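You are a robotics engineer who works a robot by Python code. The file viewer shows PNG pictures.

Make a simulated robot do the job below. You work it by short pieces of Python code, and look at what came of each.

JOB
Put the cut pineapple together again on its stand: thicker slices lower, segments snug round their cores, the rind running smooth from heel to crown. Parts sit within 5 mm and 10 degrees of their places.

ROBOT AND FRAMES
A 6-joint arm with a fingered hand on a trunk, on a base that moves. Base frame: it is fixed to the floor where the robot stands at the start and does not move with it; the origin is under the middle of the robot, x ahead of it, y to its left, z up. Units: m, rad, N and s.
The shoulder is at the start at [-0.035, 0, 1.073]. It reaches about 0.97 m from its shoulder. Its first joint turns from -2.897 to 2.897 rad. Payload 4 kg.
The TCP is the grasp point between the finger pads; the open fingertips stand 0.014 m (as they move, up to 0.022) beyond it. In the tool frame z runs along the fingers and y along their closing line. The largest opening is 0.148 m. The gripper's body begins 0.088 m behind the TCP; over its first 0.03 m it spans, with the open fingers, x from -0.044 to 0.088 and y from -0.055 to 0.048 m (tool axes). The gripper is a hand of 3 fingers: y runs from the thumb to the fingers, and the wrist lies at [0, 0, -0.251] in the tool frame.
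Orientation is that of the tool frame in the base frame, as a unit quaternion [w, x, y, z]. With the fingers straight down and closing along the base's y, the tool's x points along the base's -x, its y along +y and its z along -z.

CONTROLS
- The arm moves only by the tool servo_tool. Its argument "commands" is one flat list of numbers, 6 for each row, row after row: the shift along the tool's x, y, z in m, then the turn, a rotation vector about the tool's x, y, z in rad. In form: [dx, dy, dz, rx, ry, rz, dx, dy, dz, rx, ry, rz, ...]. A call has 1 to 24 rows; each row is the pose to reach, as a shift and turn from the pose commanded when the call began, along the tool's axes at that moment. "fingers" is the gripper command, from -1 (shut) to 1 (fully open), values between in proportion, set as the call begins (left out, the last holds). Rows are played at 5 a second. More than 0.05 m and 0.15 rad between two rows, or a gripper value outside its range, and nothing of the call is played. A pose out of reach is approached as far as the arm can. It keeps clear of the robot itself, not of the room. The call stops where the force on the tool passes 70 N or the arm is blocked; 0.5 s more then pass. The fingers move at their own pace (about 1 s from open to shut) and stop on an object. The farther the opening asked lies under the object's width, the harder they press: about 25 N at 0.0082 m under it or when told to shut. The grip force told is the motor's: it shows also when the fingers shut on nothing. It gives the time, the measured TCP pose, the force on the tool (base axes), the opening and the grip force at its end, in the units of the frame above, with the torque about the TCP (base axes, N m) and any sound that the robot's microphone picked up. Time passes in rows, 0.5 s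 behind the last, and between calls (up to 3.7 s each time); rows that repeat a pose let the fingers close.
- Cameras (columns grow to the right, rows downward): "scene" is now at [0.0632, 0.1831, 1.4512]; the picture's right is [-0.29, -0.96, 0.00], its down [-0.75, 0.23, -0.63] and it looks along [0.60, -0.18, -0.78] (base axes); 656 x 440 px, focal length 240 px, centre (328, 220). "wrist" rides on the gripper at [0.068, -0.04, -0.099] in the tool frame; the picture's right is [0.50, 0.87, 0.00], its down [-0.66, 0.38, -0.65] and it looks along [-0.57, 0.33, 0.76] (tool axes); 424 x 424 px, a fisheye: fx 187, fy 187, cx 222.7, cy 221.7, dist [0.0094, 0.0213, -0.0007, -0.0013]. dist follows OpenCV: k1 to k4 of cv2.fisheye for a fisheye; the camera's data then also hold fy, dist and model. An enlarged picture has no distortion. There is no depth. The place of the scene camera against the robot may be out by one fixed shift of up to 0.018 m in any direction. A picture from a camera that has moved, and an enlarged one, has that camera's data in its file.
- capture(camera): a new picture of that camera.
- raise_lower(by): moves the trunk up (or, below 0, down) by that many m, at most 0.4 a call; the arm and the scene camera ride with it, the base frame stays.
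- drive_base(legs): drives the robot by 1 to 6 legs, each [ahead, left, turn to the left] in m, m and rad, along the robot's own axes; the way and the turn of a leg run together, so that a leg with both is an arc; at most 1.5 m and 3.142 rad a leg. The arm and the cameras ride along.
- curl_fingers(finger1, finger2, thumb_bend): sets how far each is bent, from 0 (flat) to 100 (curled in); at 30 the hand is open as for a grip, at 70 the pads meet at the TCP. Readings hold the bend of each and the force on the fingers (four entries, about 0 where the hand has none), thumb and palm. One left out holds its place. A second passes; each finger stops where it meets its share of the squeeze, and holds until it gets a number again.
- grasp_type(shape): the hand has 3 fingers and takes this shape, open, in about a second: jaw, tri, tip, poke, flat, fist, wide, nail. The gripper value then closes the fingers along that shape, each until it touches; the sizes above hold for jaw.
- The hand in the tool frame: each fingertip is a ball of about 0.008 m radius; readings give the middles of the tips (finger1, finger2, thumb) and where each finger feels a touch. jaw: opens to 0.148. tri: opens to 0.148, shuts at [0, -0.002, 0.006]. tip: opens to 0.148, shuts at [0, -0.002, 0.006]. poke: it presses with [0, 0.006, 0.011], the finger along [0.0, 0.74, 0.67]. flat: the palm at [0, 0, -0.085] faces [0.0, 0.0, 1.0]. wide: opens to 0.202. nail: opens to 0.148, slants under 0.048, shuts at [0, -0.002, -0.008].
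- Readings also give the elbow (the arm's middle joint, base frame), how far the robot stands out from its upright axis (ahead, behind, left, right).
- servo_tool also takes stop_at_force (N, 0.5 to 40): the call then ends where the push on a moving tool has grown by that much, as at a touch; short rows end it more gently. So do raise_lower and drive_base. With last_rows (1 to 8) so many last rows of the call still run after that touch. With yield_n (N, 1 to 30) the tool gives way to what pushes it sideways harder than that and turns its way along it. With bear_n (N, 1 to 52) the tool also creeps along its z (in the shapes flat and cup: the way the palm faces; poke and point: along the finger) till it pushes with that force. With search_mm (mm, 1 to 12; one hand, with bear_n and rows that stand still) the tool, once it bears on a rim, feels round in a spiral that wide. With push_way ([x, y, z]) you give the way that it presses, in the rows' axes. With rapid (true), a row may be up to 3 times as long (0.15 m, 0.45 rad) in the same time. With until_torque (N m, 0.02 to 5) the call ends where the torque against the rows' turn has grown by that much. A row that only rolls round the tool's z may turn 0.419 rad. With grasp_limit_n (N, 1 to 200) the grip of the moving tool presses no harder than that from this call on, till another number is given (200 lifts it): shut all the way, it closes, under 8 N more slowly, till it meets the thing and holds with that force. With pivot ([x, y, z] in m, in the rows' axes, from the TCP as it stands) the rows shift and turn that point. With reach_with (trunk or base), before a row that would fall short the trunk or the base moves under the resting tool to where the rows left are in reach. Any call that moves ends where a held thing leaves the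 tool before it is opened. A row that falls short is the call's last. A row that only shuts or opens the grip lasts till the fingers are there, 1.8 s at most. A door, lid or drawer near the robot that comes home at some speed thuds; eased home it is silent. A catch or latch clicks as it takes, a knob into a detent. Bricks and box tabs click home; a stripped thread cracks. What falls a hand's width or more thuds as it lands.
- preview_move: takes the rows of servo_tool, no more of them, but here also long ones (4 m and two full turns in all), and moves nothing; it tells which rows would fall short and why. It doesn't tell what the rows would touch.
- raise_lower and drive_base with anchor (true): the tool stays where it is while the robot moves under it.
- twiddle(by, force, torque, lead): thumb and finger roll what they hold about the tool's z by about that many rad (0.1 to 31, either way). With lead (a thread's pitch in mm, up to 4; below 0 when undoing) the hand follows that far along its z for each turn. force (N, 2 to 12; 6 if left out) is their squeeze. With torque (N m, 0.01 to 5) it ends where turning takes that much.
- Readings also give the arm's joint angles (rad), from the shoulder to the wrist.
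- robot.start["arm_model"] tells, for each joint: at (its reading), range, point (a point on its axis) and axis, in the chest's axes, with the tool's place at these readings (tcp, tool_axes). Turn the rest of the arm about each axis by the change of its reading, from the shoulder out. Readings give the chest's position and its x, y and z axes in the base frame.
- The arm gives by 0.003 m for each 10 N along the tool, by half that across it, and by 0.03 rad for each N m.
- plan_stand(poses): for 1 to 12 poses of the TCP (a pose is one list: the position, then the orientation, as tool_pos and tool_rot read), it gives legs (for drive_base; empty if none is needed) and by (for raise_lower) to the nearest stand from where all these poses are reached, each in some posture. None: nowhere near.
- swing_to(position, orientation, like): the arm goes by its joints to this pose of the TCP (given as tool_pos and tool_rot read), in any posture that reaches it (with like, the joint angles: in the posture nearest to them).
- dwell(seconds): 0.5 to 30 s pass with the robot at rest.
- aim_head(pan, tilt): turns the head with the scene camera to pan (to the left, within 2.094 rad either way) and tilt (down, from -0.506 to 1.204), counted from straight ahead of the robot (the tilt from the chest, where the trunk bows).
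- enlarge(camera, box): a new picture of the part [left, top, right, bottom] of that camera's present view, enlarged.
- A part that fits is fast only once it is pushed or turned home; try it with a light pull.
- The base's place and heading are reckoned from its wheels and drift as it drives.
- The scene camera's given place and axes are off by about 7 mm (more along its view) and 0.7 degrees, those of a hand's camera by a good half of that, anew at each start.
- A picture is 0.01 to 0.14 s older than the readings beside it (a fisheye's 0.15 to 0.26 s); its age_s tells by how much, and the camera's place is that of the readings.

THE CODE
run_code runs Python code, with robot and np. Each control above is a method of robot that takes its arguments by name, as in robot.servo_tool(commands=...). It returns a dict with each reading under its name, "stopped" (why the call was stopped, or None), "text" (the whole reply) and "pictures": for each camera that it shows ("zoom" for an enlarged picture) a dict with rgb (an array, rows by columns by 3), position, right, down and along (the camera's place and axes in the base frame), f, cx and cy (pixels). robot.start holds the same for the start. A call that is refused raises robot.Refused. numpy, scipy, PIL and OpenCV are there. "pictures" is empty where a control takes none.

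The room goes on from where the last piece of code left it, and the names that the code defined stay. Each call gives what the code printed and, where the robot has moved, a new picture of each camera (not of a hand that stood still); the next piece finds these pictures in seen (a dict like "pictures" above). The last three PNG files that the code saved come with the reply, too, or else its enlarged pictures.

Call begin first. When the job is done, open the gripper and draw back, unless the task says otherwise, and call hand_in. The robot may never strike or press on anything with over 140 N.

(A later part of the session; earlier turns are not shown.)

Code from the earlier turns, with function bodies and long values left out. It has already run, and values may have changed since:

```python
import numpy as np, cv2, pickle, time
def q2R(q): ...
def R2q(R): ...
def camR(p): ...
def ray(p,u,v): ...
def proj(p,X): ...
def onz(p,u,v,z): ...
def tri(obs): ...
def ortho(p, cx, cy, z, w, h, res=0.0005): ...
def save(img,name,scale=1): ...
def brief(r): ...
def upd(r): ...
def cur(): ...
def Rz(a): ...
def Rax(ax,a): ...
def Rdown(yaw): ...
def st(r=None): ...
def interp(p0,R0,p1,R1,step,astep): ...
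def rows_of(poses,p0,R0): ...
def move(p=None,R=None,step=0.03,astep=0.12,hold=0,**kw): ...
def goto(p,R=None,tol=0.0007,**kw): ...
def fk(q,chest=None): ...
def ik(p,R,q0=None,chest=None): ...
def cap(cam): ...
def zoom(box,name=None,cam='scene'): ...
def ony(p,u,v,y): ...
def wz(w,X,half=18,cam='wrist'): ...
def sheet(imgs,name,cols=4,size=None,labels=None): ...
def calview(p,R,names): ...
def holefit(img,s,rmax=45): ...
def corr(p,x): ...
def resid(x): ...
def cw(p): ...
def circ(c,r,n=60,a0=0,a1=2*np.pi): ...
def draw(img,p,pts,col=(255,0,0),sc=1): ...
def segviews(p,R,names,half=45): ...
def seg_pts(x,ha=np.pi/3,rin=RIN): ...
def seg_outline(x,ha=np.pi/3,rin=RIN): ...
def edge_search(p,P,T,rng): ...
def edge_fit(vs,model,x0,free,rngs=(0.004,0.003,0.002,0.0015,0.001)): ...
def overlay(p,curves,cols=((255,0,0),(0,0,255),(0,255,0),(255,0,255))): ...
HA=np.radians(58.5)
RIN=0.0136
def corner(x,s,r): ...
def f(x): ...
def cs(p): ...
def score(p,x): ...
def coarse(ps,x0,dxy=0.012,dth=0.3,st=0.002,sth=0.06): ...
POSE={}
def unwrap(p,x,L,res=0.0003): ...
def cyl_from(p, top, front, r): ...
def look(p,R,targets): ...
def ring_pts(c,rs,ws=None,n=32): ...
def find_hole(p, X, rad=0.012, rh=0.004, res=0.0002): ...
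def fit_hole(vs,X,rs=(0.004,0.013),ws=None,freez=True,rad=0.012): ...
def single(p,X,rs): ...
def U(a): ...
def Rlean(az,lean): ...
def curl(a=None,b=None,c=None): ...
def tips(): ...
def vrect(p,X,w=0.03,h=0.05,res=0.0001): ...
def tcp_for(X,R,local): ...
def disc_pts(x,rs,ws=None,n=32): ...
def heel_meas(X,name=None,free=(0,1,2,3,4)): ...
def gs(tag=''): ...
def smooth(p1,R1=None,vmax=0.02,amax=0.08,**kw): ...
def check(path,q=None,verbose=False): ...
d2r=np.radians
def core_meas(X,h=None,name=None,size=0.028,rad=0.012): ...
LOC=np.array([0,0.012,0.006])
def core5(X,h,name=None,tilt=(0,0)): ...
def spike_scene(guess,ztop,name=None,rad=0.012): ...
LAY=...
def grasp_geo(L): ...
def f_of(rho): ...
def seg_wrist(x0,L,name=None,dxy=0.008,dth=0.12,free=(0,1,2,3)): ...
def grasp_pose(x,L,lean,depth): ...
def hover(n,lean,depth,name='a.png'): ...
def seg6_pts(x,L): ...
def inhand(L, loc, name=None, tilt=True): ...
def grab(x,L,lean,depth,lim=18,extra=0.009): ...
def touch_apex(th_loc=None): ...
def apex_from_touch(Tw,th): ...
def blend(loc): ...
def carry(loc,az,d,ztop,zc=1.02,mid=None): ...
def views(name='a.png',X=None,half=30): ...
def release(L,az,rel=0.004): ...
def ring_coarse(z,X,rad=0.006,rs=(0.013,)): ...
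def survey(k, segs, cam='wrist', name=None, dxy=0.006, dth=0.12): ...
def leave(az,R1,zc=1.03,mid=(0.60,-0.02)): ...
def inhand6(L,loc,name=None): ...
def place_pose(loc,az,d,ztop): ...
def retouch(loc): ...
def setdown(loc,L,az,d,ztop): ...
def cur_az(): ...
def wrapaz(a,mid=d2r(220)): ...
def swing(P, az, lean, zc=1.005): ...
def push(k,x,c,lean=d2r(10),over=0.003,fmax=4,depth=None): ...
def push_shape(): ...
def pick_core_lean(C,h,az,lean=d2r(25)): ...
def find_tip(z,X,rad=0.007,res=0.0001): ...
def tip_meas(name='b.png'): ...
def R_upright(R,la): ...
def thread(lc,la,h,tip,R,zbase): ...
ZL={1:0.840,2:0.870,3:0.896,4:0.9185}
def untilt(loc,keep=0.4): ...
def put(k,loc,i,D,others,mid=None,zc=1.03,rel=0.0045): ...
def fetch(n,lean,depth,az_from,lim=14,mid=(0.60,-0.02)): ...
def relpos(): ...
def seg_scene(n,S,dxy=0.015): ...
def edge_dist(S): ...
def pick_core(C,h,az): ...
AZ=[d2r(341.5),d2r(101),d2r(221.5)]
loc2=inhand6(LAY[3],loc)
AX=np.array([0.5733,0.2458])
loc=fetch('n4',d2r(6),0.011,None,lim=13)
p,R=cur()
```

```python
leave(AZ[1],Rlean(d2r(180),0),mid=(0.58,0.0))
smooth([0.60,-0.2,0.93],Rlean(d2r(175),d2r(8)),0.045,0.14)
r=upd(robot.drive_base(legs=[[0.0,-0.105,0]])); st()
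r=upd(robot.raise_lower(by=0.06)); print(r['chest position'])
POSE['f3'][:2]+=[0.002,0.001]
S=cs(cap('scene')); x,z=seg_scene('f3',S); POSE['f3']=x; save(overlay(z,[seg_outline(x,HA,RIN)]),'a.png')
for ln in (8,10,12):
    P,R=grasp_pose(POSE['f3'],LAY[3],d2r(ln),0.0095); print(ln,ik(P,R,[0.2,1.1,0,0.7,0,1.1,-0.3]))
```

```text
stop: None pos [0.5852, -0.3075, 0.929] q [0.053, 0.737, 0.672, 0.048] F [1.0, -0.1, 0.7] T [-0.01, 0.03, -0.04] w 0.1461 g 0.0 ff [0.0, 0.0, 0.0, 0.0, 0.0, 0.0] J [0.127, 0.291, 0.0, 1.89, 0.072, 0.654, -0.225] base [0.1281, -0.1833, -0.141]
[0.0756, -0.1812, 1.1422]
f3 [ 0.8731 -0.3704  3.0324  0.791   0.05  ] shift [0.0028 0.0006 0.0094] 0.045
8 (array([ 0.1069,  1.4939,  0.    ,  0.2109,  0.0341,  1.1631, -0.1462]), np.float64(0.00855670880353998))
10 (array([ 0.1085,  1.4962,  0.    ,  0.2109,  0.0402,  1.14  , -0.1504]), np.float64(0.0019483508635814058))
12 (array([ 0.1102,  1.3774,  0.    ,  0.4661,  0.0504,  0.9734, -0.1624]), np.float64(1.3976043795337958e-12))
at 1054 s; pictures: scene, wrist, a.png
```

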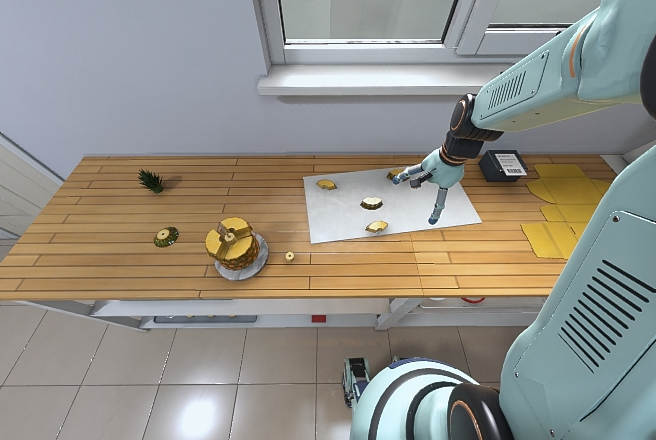

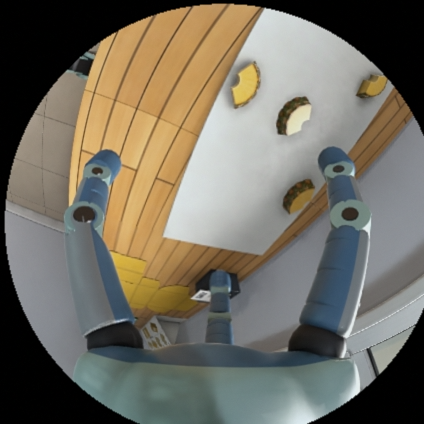

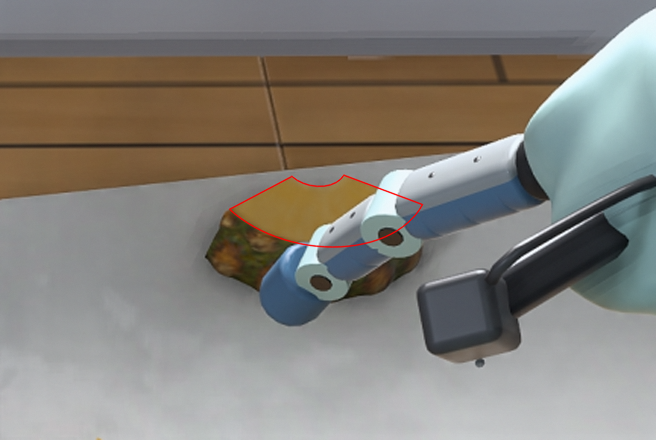

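```python
L=LAY[3]
xs=hover('f3',d2r(12),0.009)
loc=grab(xs,L,d2r(12),0.009,lim=12,extra=0.007)
if loc:
    loc=untilt(inhand6(L,loc,'c.png'))
    p,R=cur(); smooth(p+[-0.125,0.0,-0.018],R,0.015); gs()
    p,R=cur(); r=move(p-[0,0,0.02],R,step=0.0015,stop_at_force=1.6); gs('down')
    p,R=cur(); a=p+R@loc[0]; print(a)
    move(hold=4,fingers=f_of(0.042)); move(p+[0,0,0.05],R,step=0.008); move(hold=3,fingers=1)
    Rs=R@loc[1]; POSE['f3'][:3]=[a[0],a[1],np.arctan2(Rs[1,0],Rs[0,0])]
    POSE['f3']=seg_wrist(POSE['f3'],L,'a.png',free=(0,1,2))
```

```text
to [ 0.8449 -0.3673  0.8879] err 0.0000 J6 0.63..1.04 elbow 0.60..1.86 J5 0.05 J7 -0.22..-0.16
to [ 0.8449 -0.3673  0.7879] err 0.0000 J6 0.97..1.01 elbow 0.47..0.59 J5 0.05 J7 -0.16..-0.16
seg [ 0.8711 -0.3707  3.0391  0.791 ] deg 174.1 0.025 59
closed ff [9.6, 7.4, 0.1, 0.1, 10.1, 0.0] g 12.1 bend [57.0, 57.0, 56.0] tips [[0.0281, 0.0173, 0.005], [-0.0275, 0.0162, 0.0053], [-0.0004, -0.0328, 0.0061]] touch [[0.0249, 0.0114, 0.0044], [-0.0253, 0.0124, 0.0041], [0.0007, -0.0294, 0.0075]] F [0.47, 0.09, 0.7] pos [0.8426, -0.3674, 0.7885]
lifted ff [8.6, 7.9, 0.0, 0.1, 11.0, 0.1] g 11.7 bend [57.0, 58.0, 56.0] tips [[0.0283, 0.0145, 0.0051], [-0.0269, 0.0144, 0.0054], [-0.0004, -0.0343, 0.0064]] touch [[0.0258, 0.0107, 0.005], [-0.0245, 0.0094, 0.004], [0.0007, -0.029, 0.008]] F [-0.11, -0.19, -0.75] pos [0.8412, -0.3689, 0.8192]
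vision [0.     0.0266 0.0029] touch [0.0005 0.0267 0.0031] dth -0.5 tilt roll -0.0 pitch 0.8 0.051 59
 ff [8.6, 7.3, 0.0, 0.0, 11.5, 0.0] g 11.6 bend [57.0, 58.0, 56.0] tips [[0.028, 0.015, 0.0066], [-0.0284, 0.014, 0.0047], [-0.0004, -0.0343, 0.0064]] touch [[0.0251, 0.0105, 0.005], [-0.0252, 0.0096, 0.0036], [0.0004, -0.0293, 0.008]] F [-0.13, -0.06, -0.85] pos [0.7173, -0.3682, 0.7998]
STOPPED: stopped in row 9: the force on the tool changed by as much as was asked; the commanded pose now lies on the row's line, as far along as the tool got
down ff [8.9, 7.1, 0.0, 0.0, 12.2, 0.0] g 12.3 bend [57.0, 58.0, 56.0] tips [[0.028, 0.015, 0.0066], [-0.0284, 0.014, 0.0047], [-0.0004, -0.0343, 0.0064]] touch [[0.0259, 0.0101, 0.0041], [-0.0248, 0.0102, 0.0051], [0.0012, -0.029, 0.0079]] F [0.04, -0.01, 0.64] pos [0.718, -0.3686, 0.7901]
[ 0.7446 -0.3708  0.7926]
seg [ 0.7461 -0.3699  3.0455  0.791 ] deg 174.5 0.067 59
at 1082 s; pictures: scene, wrist, c.png, a.png
```

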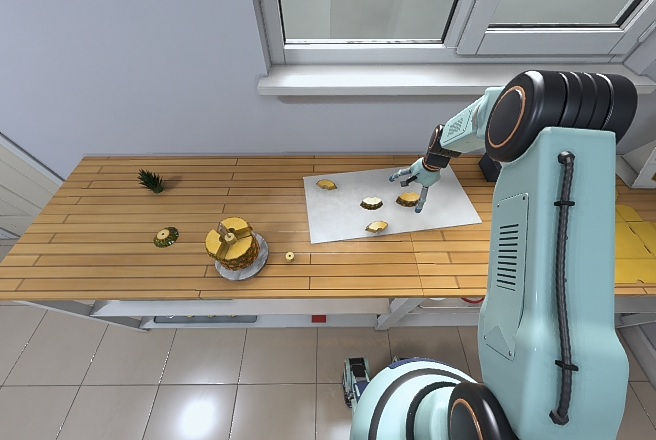

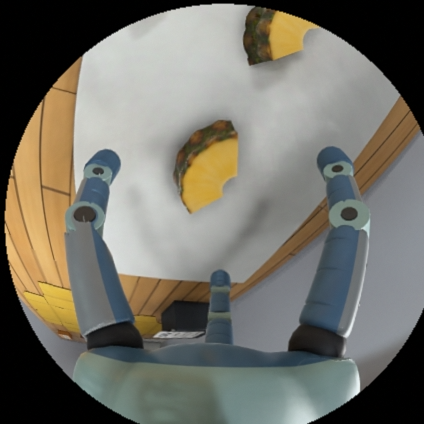

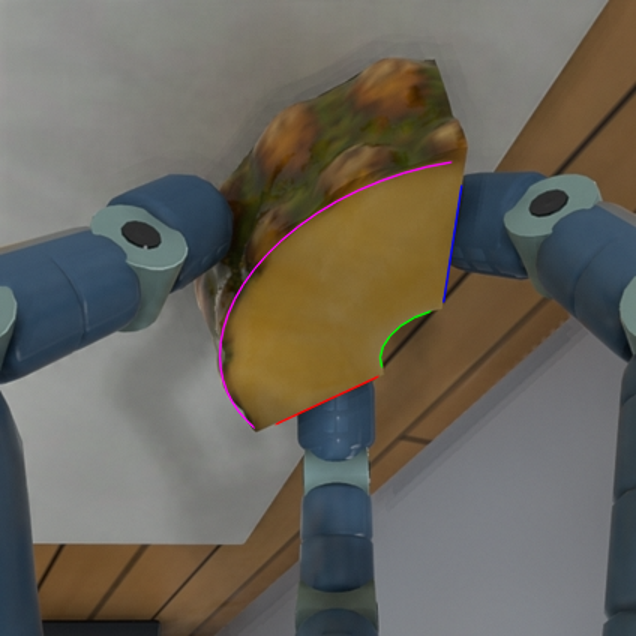

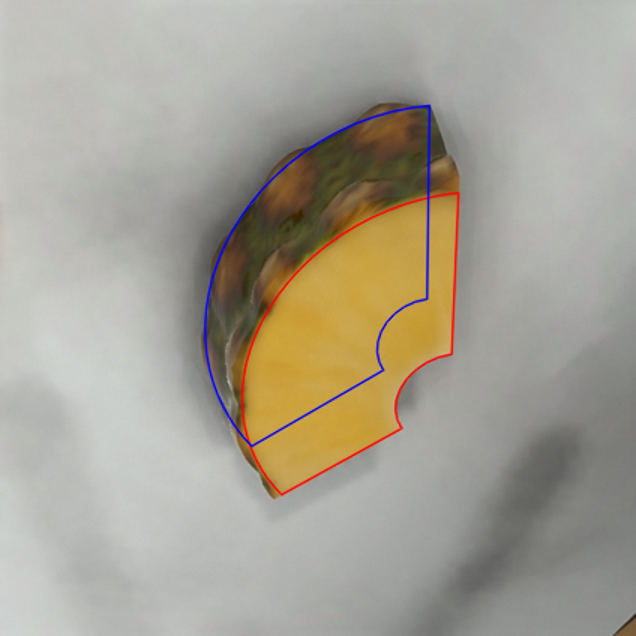

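```python
p,R=cur(); smooth([0.62,-0.36,0.98],R,0.04)
r=upd(robot.raise_lower(by=-0.062)); r=upd(robot.drive_base(legs=[[0.0,0.11,0]])); st()
c=spike_scene(AX,ZL[3],None,0.012); print('core',c,'old',AX); AX=c[:2]+[0.0004,0.0003]
c,o=survey(3,[(d2r(341.3),0.016),(d2r(102.3),0.016)],'scene')
S=cs(cap('scene'))
for n in ('f1','n2','m2'): POSE[n]=seg_scene(n,S)[0]
loc=fetch('f3',d2r(4),0.011,None,lim=13)
```

```text
stop: None pos [0.6347, -0.2481, 0.9188] q [0.077, 0.737, 0.668, 0.071] F [0.5, -0.4, 0.2] T [0.01, -0.01, 0.0] w 0.1464 g 0.0 ff [0.1, 0.0, 0.1, 0.1, 0.0, 0.0] J [0.216, 0.379, 0.0, 1.778, 0.152, 0.62, -0.363] base [0.1437, -0.0782, -0.133]
core [0.5732 0.2445 0.896 ] old [0.5733 0.2458]
scene core [0.5733 0.2445] vs AX [-0.2937 -0.2328]
  az 341.3  radial 16.4 lateral 2.8  (e 0.04 n 59)
  az 102.4  radial 16.0 lateral -1.2  (e 0.04 n 59)
f1 [ 0.8092 -0.0585 -0.4001  0.787   0.0405] shift [0.0002 0.0004 0.0022] 0.052
n2 [ 0.5909 -0.2211  0.0945  0.787   0.0405] shift [ 0.0003  0.0003 -0.001 ] 0.066
m2 [ 0.7464 -0.226   3.044   0.787   0.0405] shift [0.0031 0.002  0.0094] 0.048
to [ 0.7186 -0.3673  0.886 ] err 0.0000 J6 0.70..1.07 elbow 1.02..1.66 J5 0.09 J7 -0.41..-0.38
to [ 0.7186 -0.3673  0.786 ] err 0.0000 J6 0.91..1.03 elbow 1.04..1.05 J5 0.10 J7 -0.41..-0.41
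seg [ 0.7464 -0.3701  3.0501  0.791 ] deg 174.8 0.04 59
moved by [ 0.3713 -0.2065]
closed ff [9.2, 8.8, 0.0, 0.0, 11.1, 0.0] g 13.1 bend [57.0, 58.0, 57.0] tips [[0.0279, 0.0169, 0.0054], [-0.0273, 0.0158, 0.0045], [0.0009, -0.0319, 0.0058]] touch [[0.025, 0.012, 0.0048], [-0.0253, 0.0111, 0.0052], [0.0012, -0.0279, 0.0069]] F [0.34, -0.12, 0.58] pos [0.7187, -0.367, 0.7862]
lifted ff [9.4, 8.8, 0.0, 0.1, 12.0, 0.0] g 13.0 bend [57.0, 58.0, 56.0] tips [[0.0283, 0.0166, 0.0051], [-0.0284, 0.015, 0.0055], [0.0009, -0.0319, 0.0058]] touch [[0.0258, 0.0122, 0.005], [-0.025, 0.0107, 0.0054], [0.0007, -0.0276, 0.0067]] F [0.32, 0.24, -0.77] pos [0.7195, -0.3678, 0.8155]
vision [-0.0011  0.0262 -0.0023] touch [-0.0002  0.0263 -0.0029] dth -1.8 tilt roll 2.5 pitch 0.6 0.048 59
at 1103 s; pictures: scene, wrist, a.png, c.png
```

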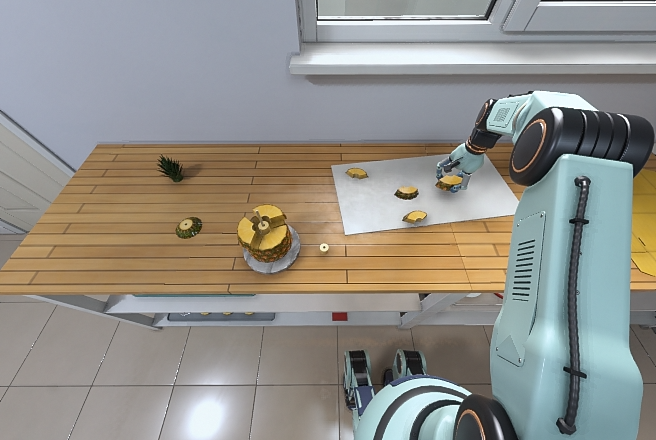

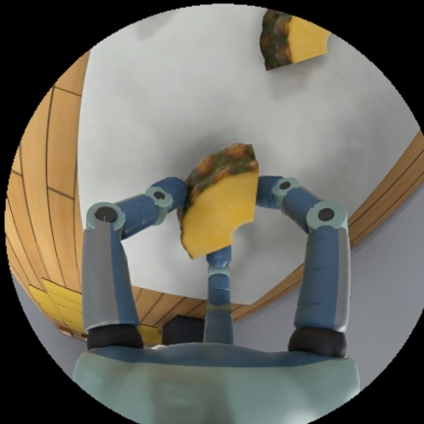

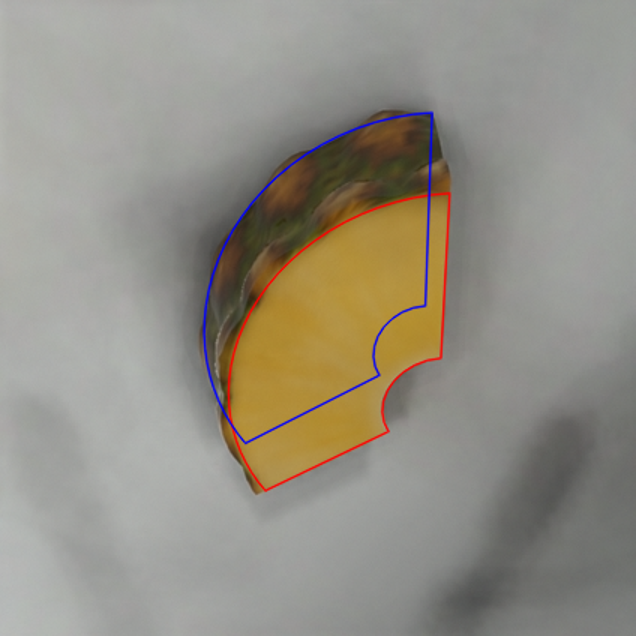

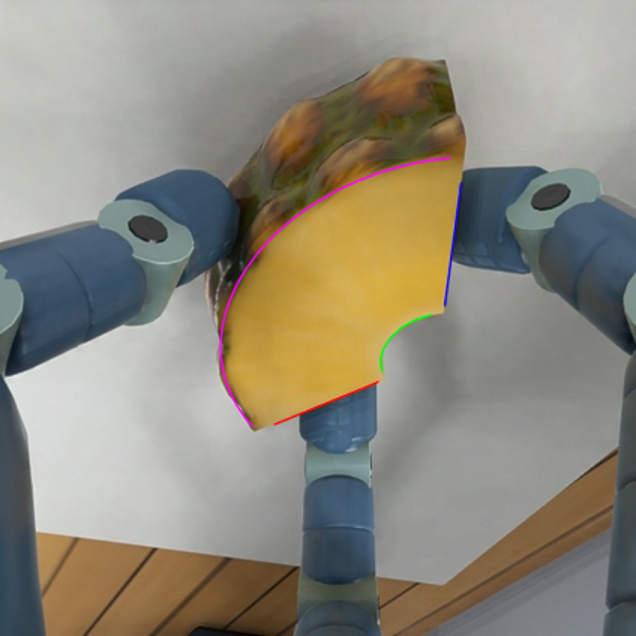

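```python
res=put(3,loc,2,(0.0155,0.0015),[(d2r(341.3),0.016),(d2r(102.3),0.016)],mid=[0.56,0.02,1.0],zc=1.0)
```

```text
to [ 0.6874 -0.3529  0.9   ] err 0.0000 J6 0.96..0.99 elbow 1.10..1.23 J5 0.10 J7 -0.42..-0.42
to [0.56 0.02 1.  ] err 0.0000 J6 0.84..0.96 elbow 1.33..1.90 J5 -0.05 J7 -0.42..-0.12
to [0.5303 0.2038 1.    ] err 0.0000 J6 0.89..0.95 elbow 1.75..1.90 J5 -0.12 J7 -0.11..-0.08
to [0.5303 0.2038 0.9413] err 0.0000 J6 0.80..0.87 elbow 1.78..1.81 J5 -0.13 J7 -0.08..-0.07
to [0.5437 0.2158 0.8913] err 0.0000 J6 0.71..0.76 elbow 1.78..1.80 J5 -0.14 J7 -0.07..-0.06
above ff [9.6, 7.0, 0.0, 0.1, 13.2, 0.0] g 13.3 bend [58.0, 58.0, 56.0] tips [[0.028, 0.0146, 0.0043], [-0.0264, 0.0133, 0.0048], [-0.0003, -0.0333, 0.0052]] touch [[0.0253, 0.0095, 0.0051], [-0.0246, 0.009, 0.0053], [0.0008, -0.0282, 0.0063]] F [0.2, 0.13, -0.7] pos [0.5448, 0.2148, 0.8959]
retouch shift mm [-1.2123 -1.3406]
pre ff [9.3, 6.7, 0.0, 0.0, 13.3, 0.0] g 13.7 bend [58.0, 58.0, 56.0] tips [[0.0267, 0.0138, 0.0047], [-0.0264, 0.0133, 0.0048], [0.0001, -0.0321, 0.0061]] touch [[0.0257, 0.009, 0.0051], [-0.0254, 0.0081, 0.0044], [0.0009, -0.0282, 0.0061]] F [0.03, 0.02, -0.71] pos [0.5444, 0.2172, 0.8944]
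STOPPED: stopped in row 4: the force on the tool changed by as much as was asked; the commanded pose now lies on the row's line, as far along as the tool got
down ff [9.5, 6.6, 0.0, 0.1, 13.4, 0.0] g 12.4 bend [58.0, 58.0, 56.0] tips [[0.0267, 0.0138, 0.0047], [-0.0264, 0.0133, 0.0048], [0.0007, -0.0328, 0.0051]] touch [[0.0252, 0.0091, 0.0049], [-0.0253, 0.0088, 0.0043], [0.0013, -0.0276, 0.0059]] F [-0.11, -0.35, 0.38] pos [0.5433, 0.218, 0.8917]
apex z 0.00029028520951424053 radial/lateral 0.01612388956027862 -0.00019404002495052803
released ff [0.0, 0.1, 0.1, 0.0, 0.1, 0.0] g 0.1 bend [54.0, 54.0, 53.0] tips [[0.0327, 0.0174, 0.0049], [-0.0328, 0.019, 0.0057], [0.0001, -0.0373, 0.0056]] touch None F [-0.17, 0.14, 0.18] pos [0.5433, 0.218, 0.8915]
wrist core [0.5732 0.2445] vs AX [-0.3946 -0.2192]
  az 341.2  radial 15.3 lateral 3.1  (e 0.03 n 57)
  az 102.4  radial 15.5 lateral -0.7  (e 0.04 n 59)
  az 222.2  radial 15.2 lateral -0.7  (e 0.03 n 59)
at 1130 s; pictures: scene, wrist, b.png
```

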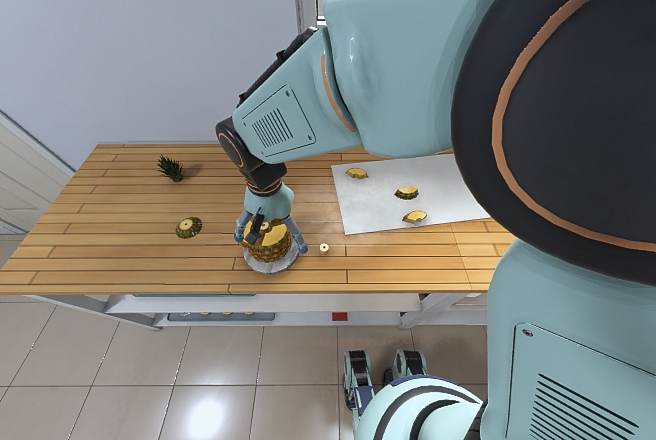

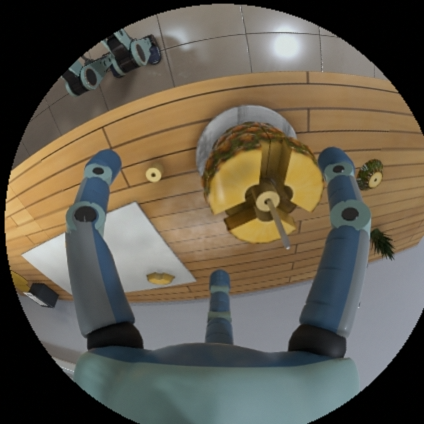

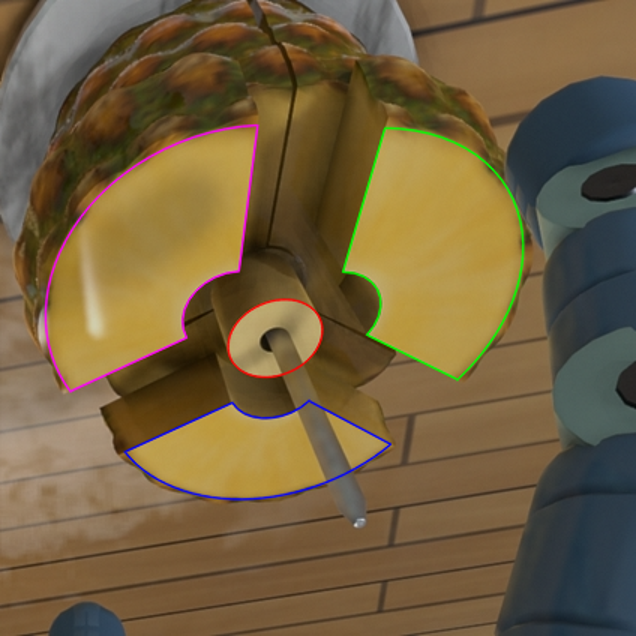

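```python
c,o=res
p,R=cur(); move(p+0.02*U(AZ[2])+[0,0,0.01],R)
for i in (2,1,0): push(3,o[i],c,over=0.0005,depth=0.012)
w=cw(cap('wrist')); z=cw(wz(w,np.r_[AX,ZL[3]],62)); save(z['rgb'],'b.png',1.5)
zs=views('a.png',np.r_[AX,0.87],22)
```

```text
pushed ff [0.0, 0.1, 0.0, 0.0, 0.2, 0.0] g 0.1 bend [5.0, 4.0, 35.0] tips [[0.0948, 0.055, -0.0121], [-0.0958, 0.0545, -0.0126], [-0.0005, -0.0302, 0.0059]] touch None F [-0.79, -0.23, 0.24] pos [0.5473, 0.2231, 0.8931]
thumb r 0.06279029816996491 z -0.013987602439041513
pushed ff [0.0, 0.0, 0.1, 0.0, 0.2, 0.0] g 0.1 bend [5.0, 4.0, 35.0] tips [[0.0948, 0.055, -0.0121], [-0.0958, 0.0545, -0.0126], [-0.0005, -0.0302, 0.0059]] touch None F [0.17, 0.34, 0.36] pos [0.5696, 0.2784, 0.8952]
thumb r 0.06259044038306953 z -0.011793378539210142
pushed ff [0.0, 0.0, 0.0, 0.0, 0.6, 0.0] g 0.5 bend [5.0, 4.0, 36.0] tips [[0.0948, 0.055, -0.0121], [-0.0958, 0.0545, -0.0126], [0.0007, -0.0303, 0.0063]] touch [None, None, [-0.0001, -0.0241, 0.0083]] F [0.4, -0.11, -0.03] pos [0.6024, 0.234, 0.8947]
thumb r 0.05922078085342774 z -0.012673574850772473
at 1188 s; pictures: scene, wrist, b.png, a.png
```

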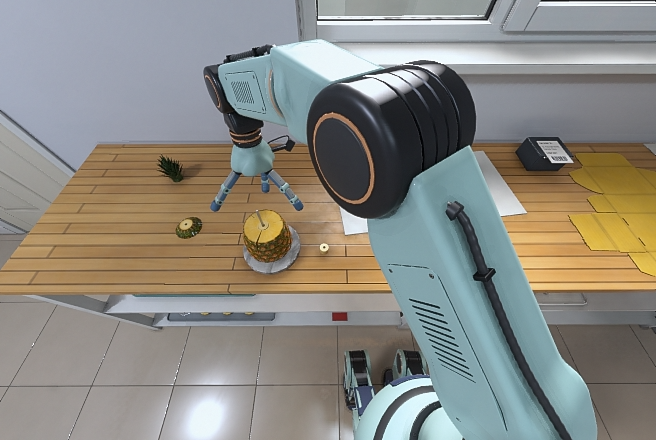

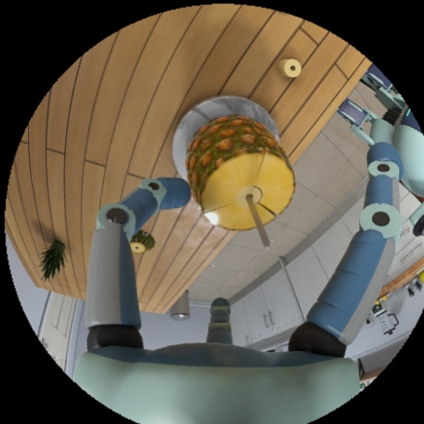

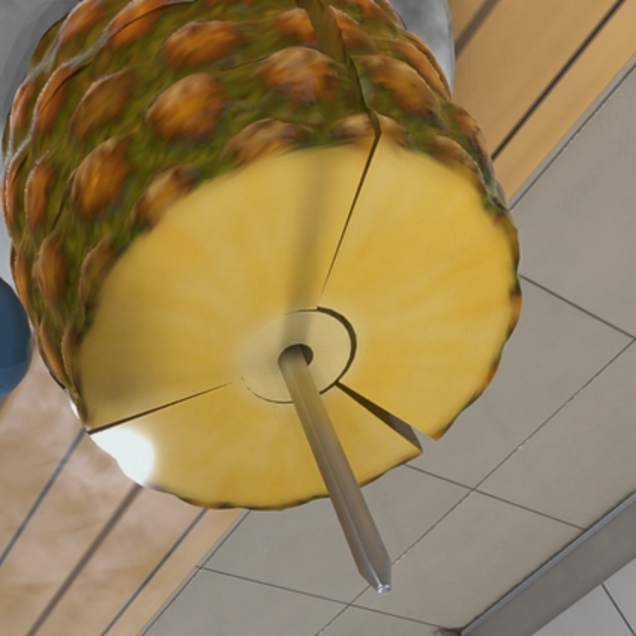

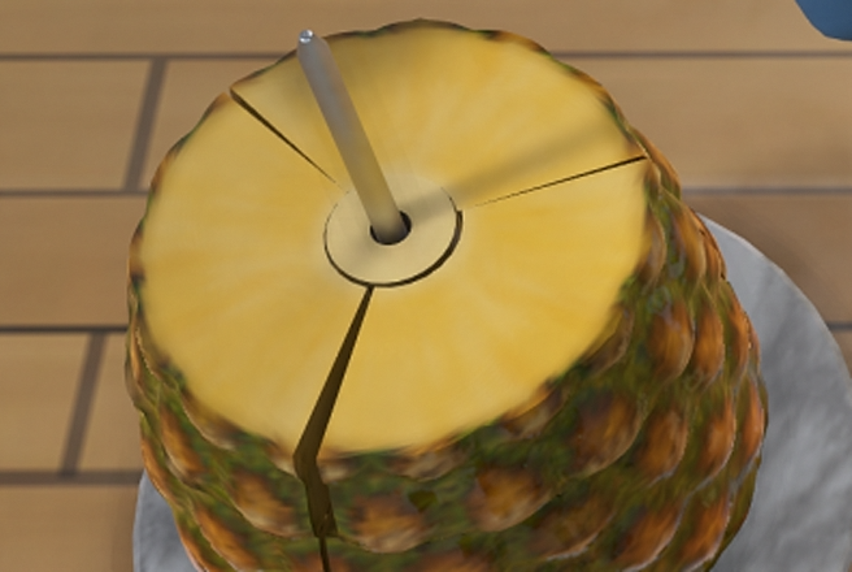

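```python
def squeeze(k,az,lim=4,depth=None):
    L=LAY[k]; depth=depth or L['h']*0.5; R=Rlean(az,0); P=np.r_[AX,ZL[k]-depth+0.006]
    move(hold=4,fingers=f_of(L['Rb']+0.02),grasp_limit_n=lim)
    swing(P,az,0); smooth(P+[0,0,0.04],R,0.03); goto(P+[0,0,0.03],R,tol=0.001)
    r=move(P,R,step=0.005,stop_at_force=3)
    if r['stopped']: st(); return
    goto(P,R,step=0.003,tol=0.001)
    move(hold=12,fingers=f_of(L['Rm']-0.004)); gs('squeezed')
    move(hold=5,fingers=f_of(L['Rb']+0.02)); p,_=cur(); smooth(p+[0,0,0.11],R,0.025)
squeeze(3,d2r(222))
zs=views('b.png',np.r_[AX,0.87],22)
w=cw(cap('wrist')); z=cw(wz(w,np.r_[AX,ZL[3]],50)); save(z['rgb'],'a.png',1.5)
```

```text
squeezed ff [4.3, 3.6, 0.0, 0.0, 1.6, 0.0] g 4.3 bend [42.0, 43.0, 41.0] tips [[0.0519, 0.0297, 0.006], [-0.0514, 0.029, 0.0065], [-0.0001, -0.0624, 0.007]] touch [[0.047, 0.0272, 0.0067], [-0.0468, 0.0262, 0.0067], [0.0008, -0.0561, 0.0088]] F [1.15, 1.8, 0.22] pos [0.5733, 0.2466, 0.8888]
at 1215 s; pictures: scene, wrist, b.png, a.png
```

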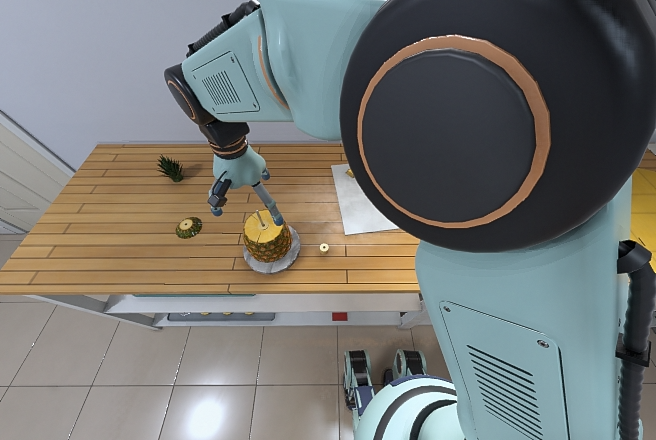

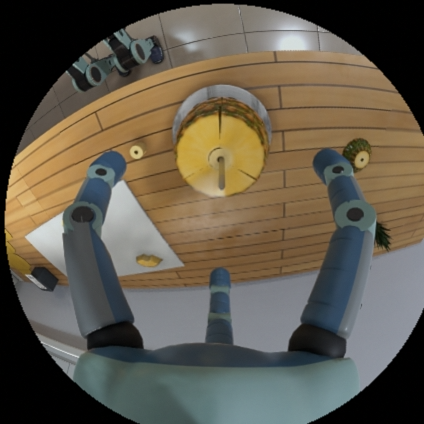

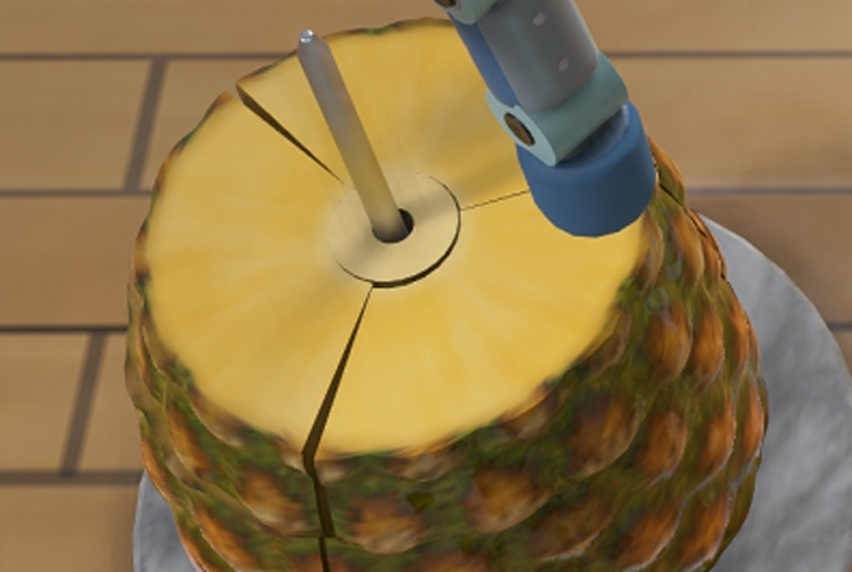

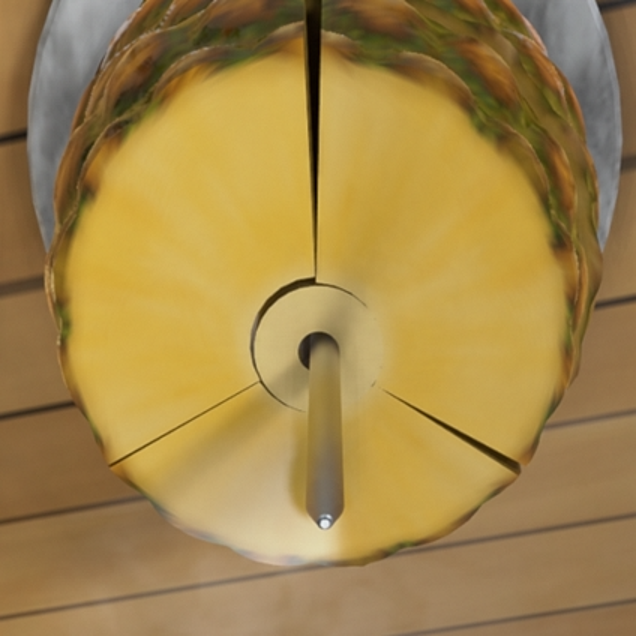

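```python
RC=Rlean(d2r(265),d2r(10))
move(hold=5,fingers=f_of(0.024)); curl(52,52,None); gs()
CA=np.array([0.5425,0.089,0.782])
smooth(np.r_[CA[:2],1.0]+[0,-0.01,0],RC,0.04,0.12); smooth(tcp_for(CA,RC,LOC)+[0,-0.01,0.06],RC,0.03)
def pick_core_lean(C,h,az,lean,depth):
    R=Rlean(az,lean); bk=U(az)
    P=tcp_for(C-[0,0,0.008],R,LOC)+0.008*bk+[0,0,0.04]
    smooth(P,R,0.02,0.08); goto(P,R,tol=0.002)
    x,z=core_meas(C,h,'b.png')
    PG=tcp_for(x-[0,0,depth],R,LOC)
    r=move(PG+0.005*bk+[0,0,0.003],R,step=0.008,stop_at_force=3,grasp_limit_n=14)
    if r['stopped']: st(); return
    r=goto(PG,R,step=0.004); st(); print(tips())
    x,z=core_meas(x,h)
    r=curl(75,75,None); gs('pinch')
    p,R_=cur(); lc=R_.T@(x-p)
    r=smooth(p+[0,0,0.02],R,0.01); gs('lift')
    p,R_=cur(); return core5(p+R_@(lc+[0,-0.003,0]),h,'a.png')
lc,la=pick_core_lean(CA,0.022,d2r(265),d2r(10),0.008)
robot.dwell(seconds=6); p,R=cur(); lc,la=core5(p+R@lc,0.022,'a.png'); gs()
```

```text
ff [0.1, 0.0, 0.0, 0.0, 0.0, 0.0] g 0.0 bend [57.0, 56.0, 61.0] tips [[0.0285, 0.0158, 0.0058], [-0.0287, 0.0176, 0.0067], [-0.0002, -0.0244, 0.0059]] touch None F [-0.28, -0.09, 0.06] pos [0.5752, 0.2441, 0.9977]
core [0.5436 0.0902 0.781 ] 0.076 64 local [-0.0016  0.0153  0.0386]
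stop: None pos [0.5444, 0.0775, 0.777] q [0.001, 0.042, 0.996, 0.084] F [-1.9, -4.9, 11.9] T [-0.37, 0.07, -0.1] w 0.0405 g 6.0 ff [0.0, 0.0, 0.0, 0.1, 12.2, 0.1] J [-0.38, 0.565, 0.0, 2.011, 0.271, 0.374, -1.501] base [0.1437, -0.0779, -0.133]
[[0.5112 0.1008 0.7741]
 [0.582  0.0958 0.7747]
 [0.5425 0.0557 0.7688]]
core [0.5441 0.0901 0.7816] 0.056 64 local [ 0.0014  0.0131 -0.0024]
pinch ff [4.1, 4.4, 0.0, 0.1, 10.2, 0.1] g 9.8 bend [64.0, 63.0, 61.0] tips [[0.0165, 0.0075, 0.0054], [-0.0193, 0.0104, 0.0068], [-0.0001, -0.0227, 0.0053]] touch [[0.0108, 0.0079, 0.0059], [-0.013, 0.0098, 0.0069], [-0.0008, -0.0249, 0.0136]] F [-1.37, -3.72, 11.78] pos [0.5448, 0.0777, 0.7777]
lift ff [4.0, 4.1, 0.1, 0.1, 0.0, 0.0] g 4.3 bend [64.0, 63.0, 61.0] tips [[0.0175, 0.0093, 0.0059], [-0.0182, 0.0098, 0.0069], [0.0003, -0.0241, 0.006]] touch [[0.0121, 0.0079, 0.0061], [-0.0126, 0.0101, 0.0071], None] F [-0.1, 0.12, -0.28] pos [0.5437, 0.0784, 0.7933]
core [0.5457 0.0904 0.7974] tilt [2.1332 1.1335] 0.048 96 local [-0.001   0.0126 -0.0019] axis local [-0.0291  0.1466 -0.9888]
core [0.5458 0.0904 0.7974] tilt [2.0808 1.1386] 0.045 96 local [-0.0011  0.0127 -0.0019] axis local [-0.0292  0.1476 -0.9886]
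 ff [4.2, 4.1, 0.0, 0.0, 0.0, 0.0] g 4.4 bend [64.0, 63.0, 61.0] tips [[0.0175, 0.0093, 0.0059], [-0.0182, 0.0098, 0.0069], [0.0003, -0.0241, 0.006]] touch [[0.0118, 0.0095, 0.0059], [-0.0118, 0.0097, 0.0065], None] F [-0.4, 0.06, -0.01] pos [0.5437, 0.0784, 0.7932]
at 1244 s; pictures: scene, wrist, b.png, a.png
```

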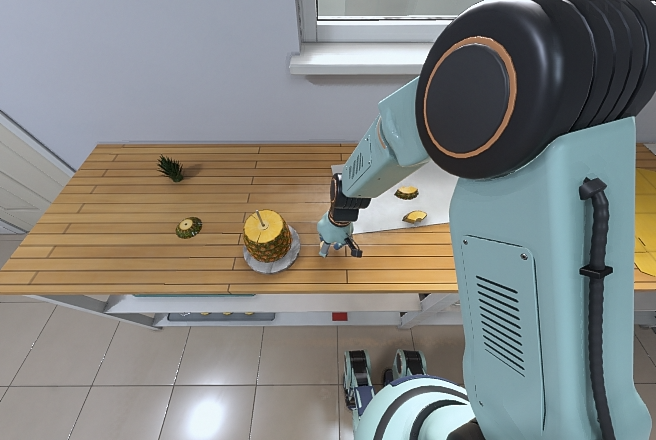

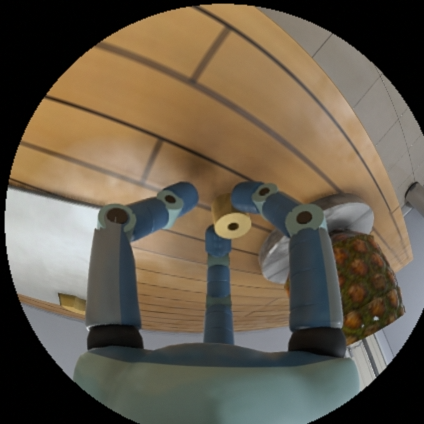

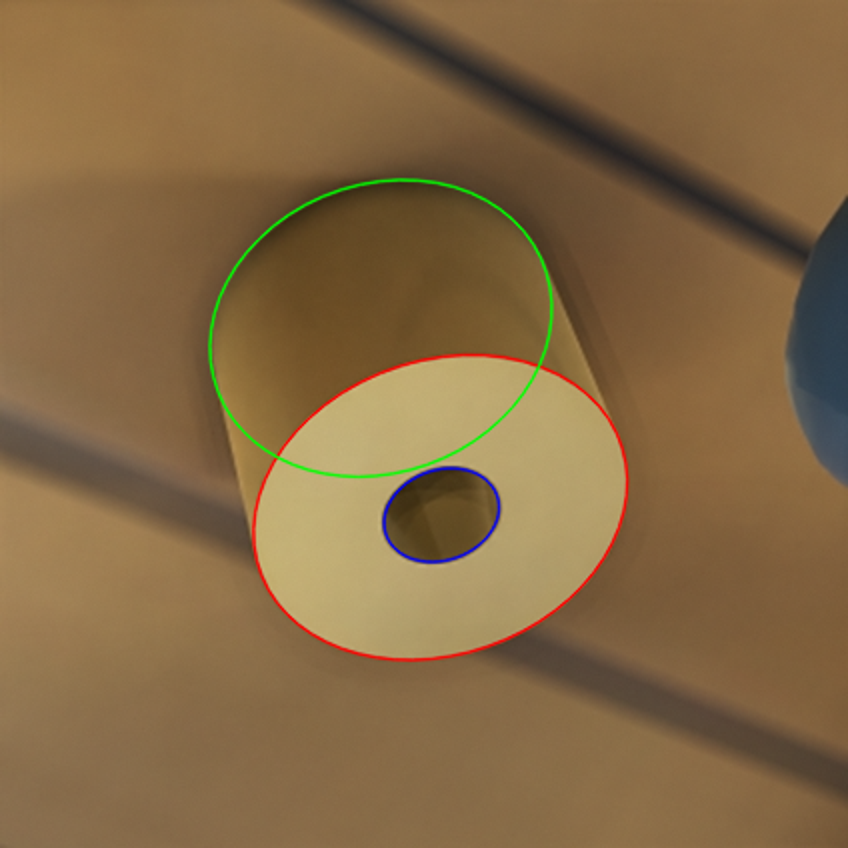

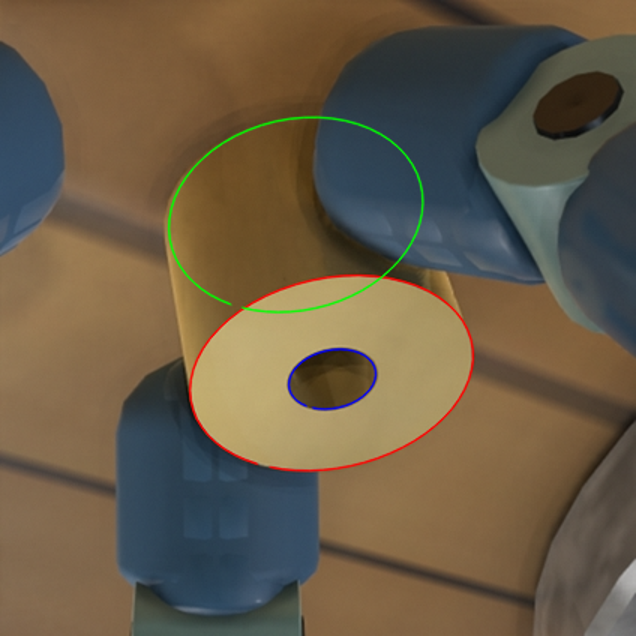

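```python
RP=R_upright(RC,la)
p,R=cur(); smooth(np.r_[p[:2],1.03],R,0.03)
smooth(tcp_for(np.r_[AX,1.035]+0.008*U(d2r(265)),RP,lc),RP,0.03,0.1); gs()
p,R=cur(); lc,la=core5(p+R@lc,0.022,'a.png')
t,ts=tip_meas()
```

```text
ff [3.9, 4.0, 0.0, 0.0, 0.0, 0.0] g 3.7 bend [64.0, 63.0, 61.0] tips [[0.0175, 0.0093, 0.0059], [-0.0182, 0.0098, 0.0069], [0.0003, -0.0241, 0.006]] touch [[0.0121, 0.0092, 0.0058], [-0.0123, 0.0103, 0.0068], None] F [0.14, -0.11, -0.15] pos [0.5705, 0.2226, 1.0311]
core [0.573  0.2331 1.0325] tilt [0.2352 0.0175] 0.041 96 local [-0.0016  0.0108  0.0003] axis local [-0.0262  0.1507 -0.9882]
tip wrist [0.573  0.2454 0.9624] scene [0.5727 0.2452 0.9624]
at 1250 s; pictures: scene, wrist, a.png, b.png
```

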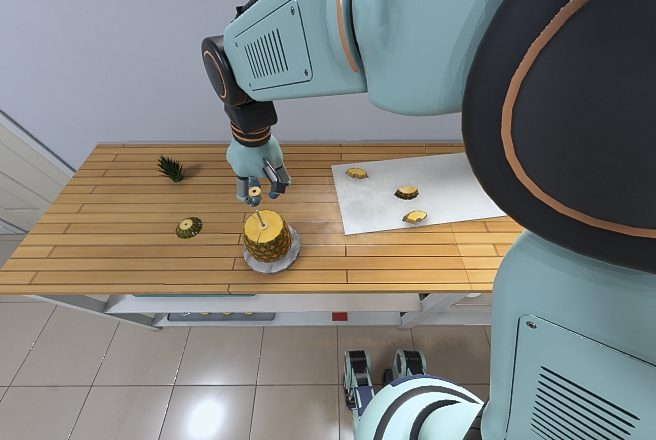

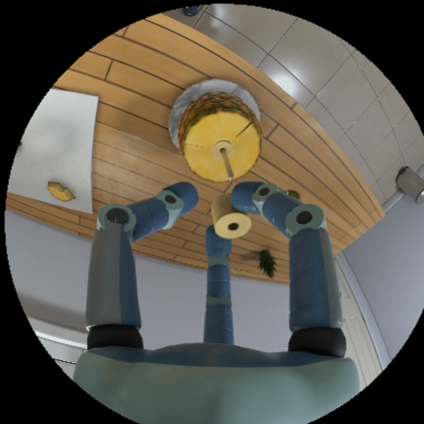

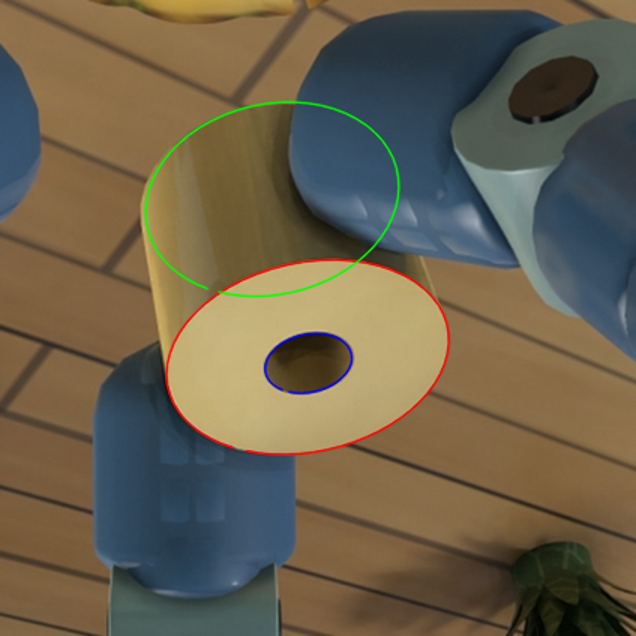

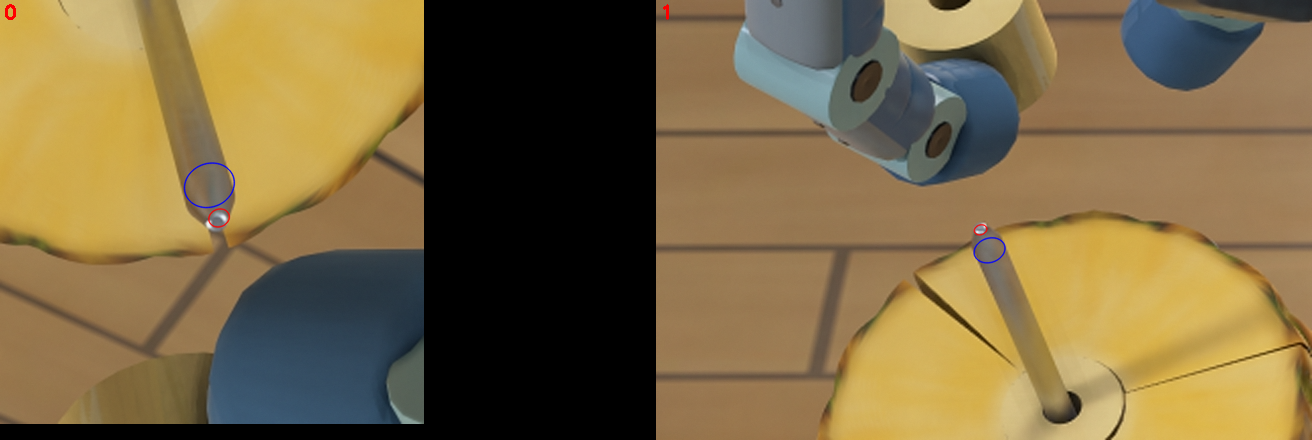

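```python
lc=np.array([-0.0009,0.0104,-0.0005]); t=np.array([0.5731,0.2454,0.9624])
ok=thread(lc,la,0.022,t,RP,ZL[3])
p,R=cur(); b=p+R@(lc-0.022*la)
if ok and abs(b[2]-ZL[3])<0.005:
    curl(50,50,None); upd(robot.dwell(seconds=0.7))
    move(p+0.01*U(d2r(265))+[0,0,0.03],R,step=0.005,stop_at_force=3); p,R=cur(); move(p+0.02*U(d2r(265))+[0,0,0.06],R); move(hold=3,fingers=1)
    c,o=survey(4,[],'wrist','b.png')
```

```text
over ff [4.0, 4.0, 0.0, 0.0, 0.1, 0.0] g 4.1 bend [64.0, 63.0, 61.0] tips [[0.0175, 0.0093, 0.0059], [-0.0182, 0.0098, 0.0069], [0.0003, -0.0241, 0.006]] touch [[0.0122, 0.0089, 0.0058], [-0.0124, 0.0097, 0.0066], None] F [-0.02, -0.21, -0.22] pos [0.5709, 0.2346, 0.9882]
err [-0.4909 -0.7019  5.8854]
STOPPED: stopped in row 14: the force on the tool changed by as much as was asked; the commanded pose now lies on the row's line, as far along as the tool got
in ff [3.1, 5.3, 0.0, 0.0, 0.0, 0.0] g 3.9 bend [64.0, 63.0, 61.0] tips [[0.0171, 0.0088, 0.0054], [-0.019, 0.01, 0.0078], [0.0003, -0.0241, 0.006]] touch [[0.0108, 0.0092, 0.006], [-0.0135, 0.0104, 0.0075], None] F [1.56, -0.34, -0.4] pos [0.5701, 0.2362, 0.9625]
bottom [0.5718 0.2463 0.9426]
at 1258 s; pictures: scene, wrist
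```

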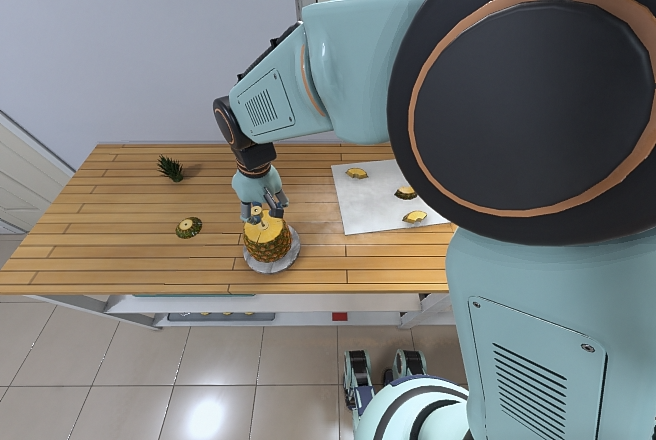

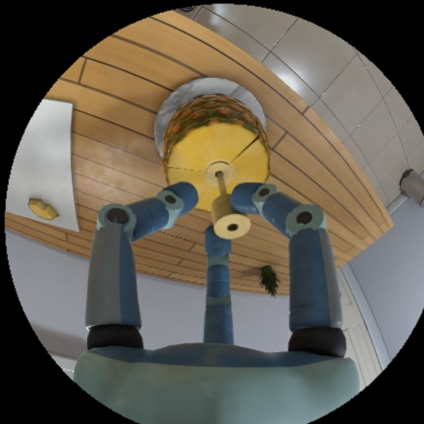

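```python
p,R=cur(); lb=lc-0.022*la
r=move(p+[0.002,-0.0006,-0.004],RP,step=0.002); gs()
p,R=cur(); r=move(p-[0,0,0.035],RP,step=0.004,stop_at_force=3); gs()
if not r['stopped']:
    p,R=cur(); r=move(p-[0,0,0.014],RP,step=0.0012,stop_at_force=2); gs('seat')
p,R=cur(); b=p+R@lb; print(b)
if abs(b[2]-ZL[3])<0.004:
    curl(50,50,None); upd(robot.dwell(seconds=0.7))
    move(p+0.01*U(d2r(265))+[0,0,0.03],R,step=0.005,stop_at_force=3); p,R=cur(); move(p+0.02*U(d2r(265))+[0,0,0.06],R); move(hold=3,fingers=1)
    c,o=survey(4,[],'wrist','b.png')
```

```text
ff [4.1, 4.2, 0.0, 0.0, 0.0, 0.1] g 4.0 bend [64.0, 63.0, 61.0] tips [[0.0171, 0.0088, 0.0054], [-0.019, 0.01, 0.0078], [0.0003, -0.0241, 0.006]] touch [[0.011, 0.0087, 0.0052], [-0.0129, 0.0101, 0.0072], None] F [-0.03, 0.15, -0.16] pos [0.5721, 0.236, 0.9553]
 ff [4.1, 4.1, 0.1, 0.1, 0.1, 0.1] g 3.8 bend [64.0, 63.0, 61.0] tips [[0.0171, 0.0088, 0.0054], [-0.0175, 0.0101, 0.0074], [0.0003, -0.0241, 0.006]] touch [[0.0114, 0.0091, 0.0057], [-0.0117, 0.0109, 0.0069], None] F [0.37, -0.05, -0.11] pos [0.5716, 0.2349, 0.9231]
STOPPED: stopped in row 9: the force on the tool changed by as much as was asked; the commanded pose now lies on the row's line, as far along as the tool got
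seat ff [4.2, 4.1, 0.1, 0.1, 0.5, 0.1] g 4.9 bend [64.0, 63.0, 61.0] tips [[0.0171, 0.0088, 0.0054], [-0.0175, 0.0101, 0.0074], [0.0003, -0.0241, 0.006]] touch [[0.0126, 0.0091, 0.0059], [-0.0115, 0.0101, 0.0074], [0.0051, -0.0264, 0.0143]] F [0.32, 0.37, 0.43] pos [0.5724, 0.2342, 0.9138]
[0.5742 0.2442 0.8939]
wrist core [0.5738 0.2449] vs AX [0.1655 0.1525]
at 1272 s; pictures: scene, wrist, b.png
```

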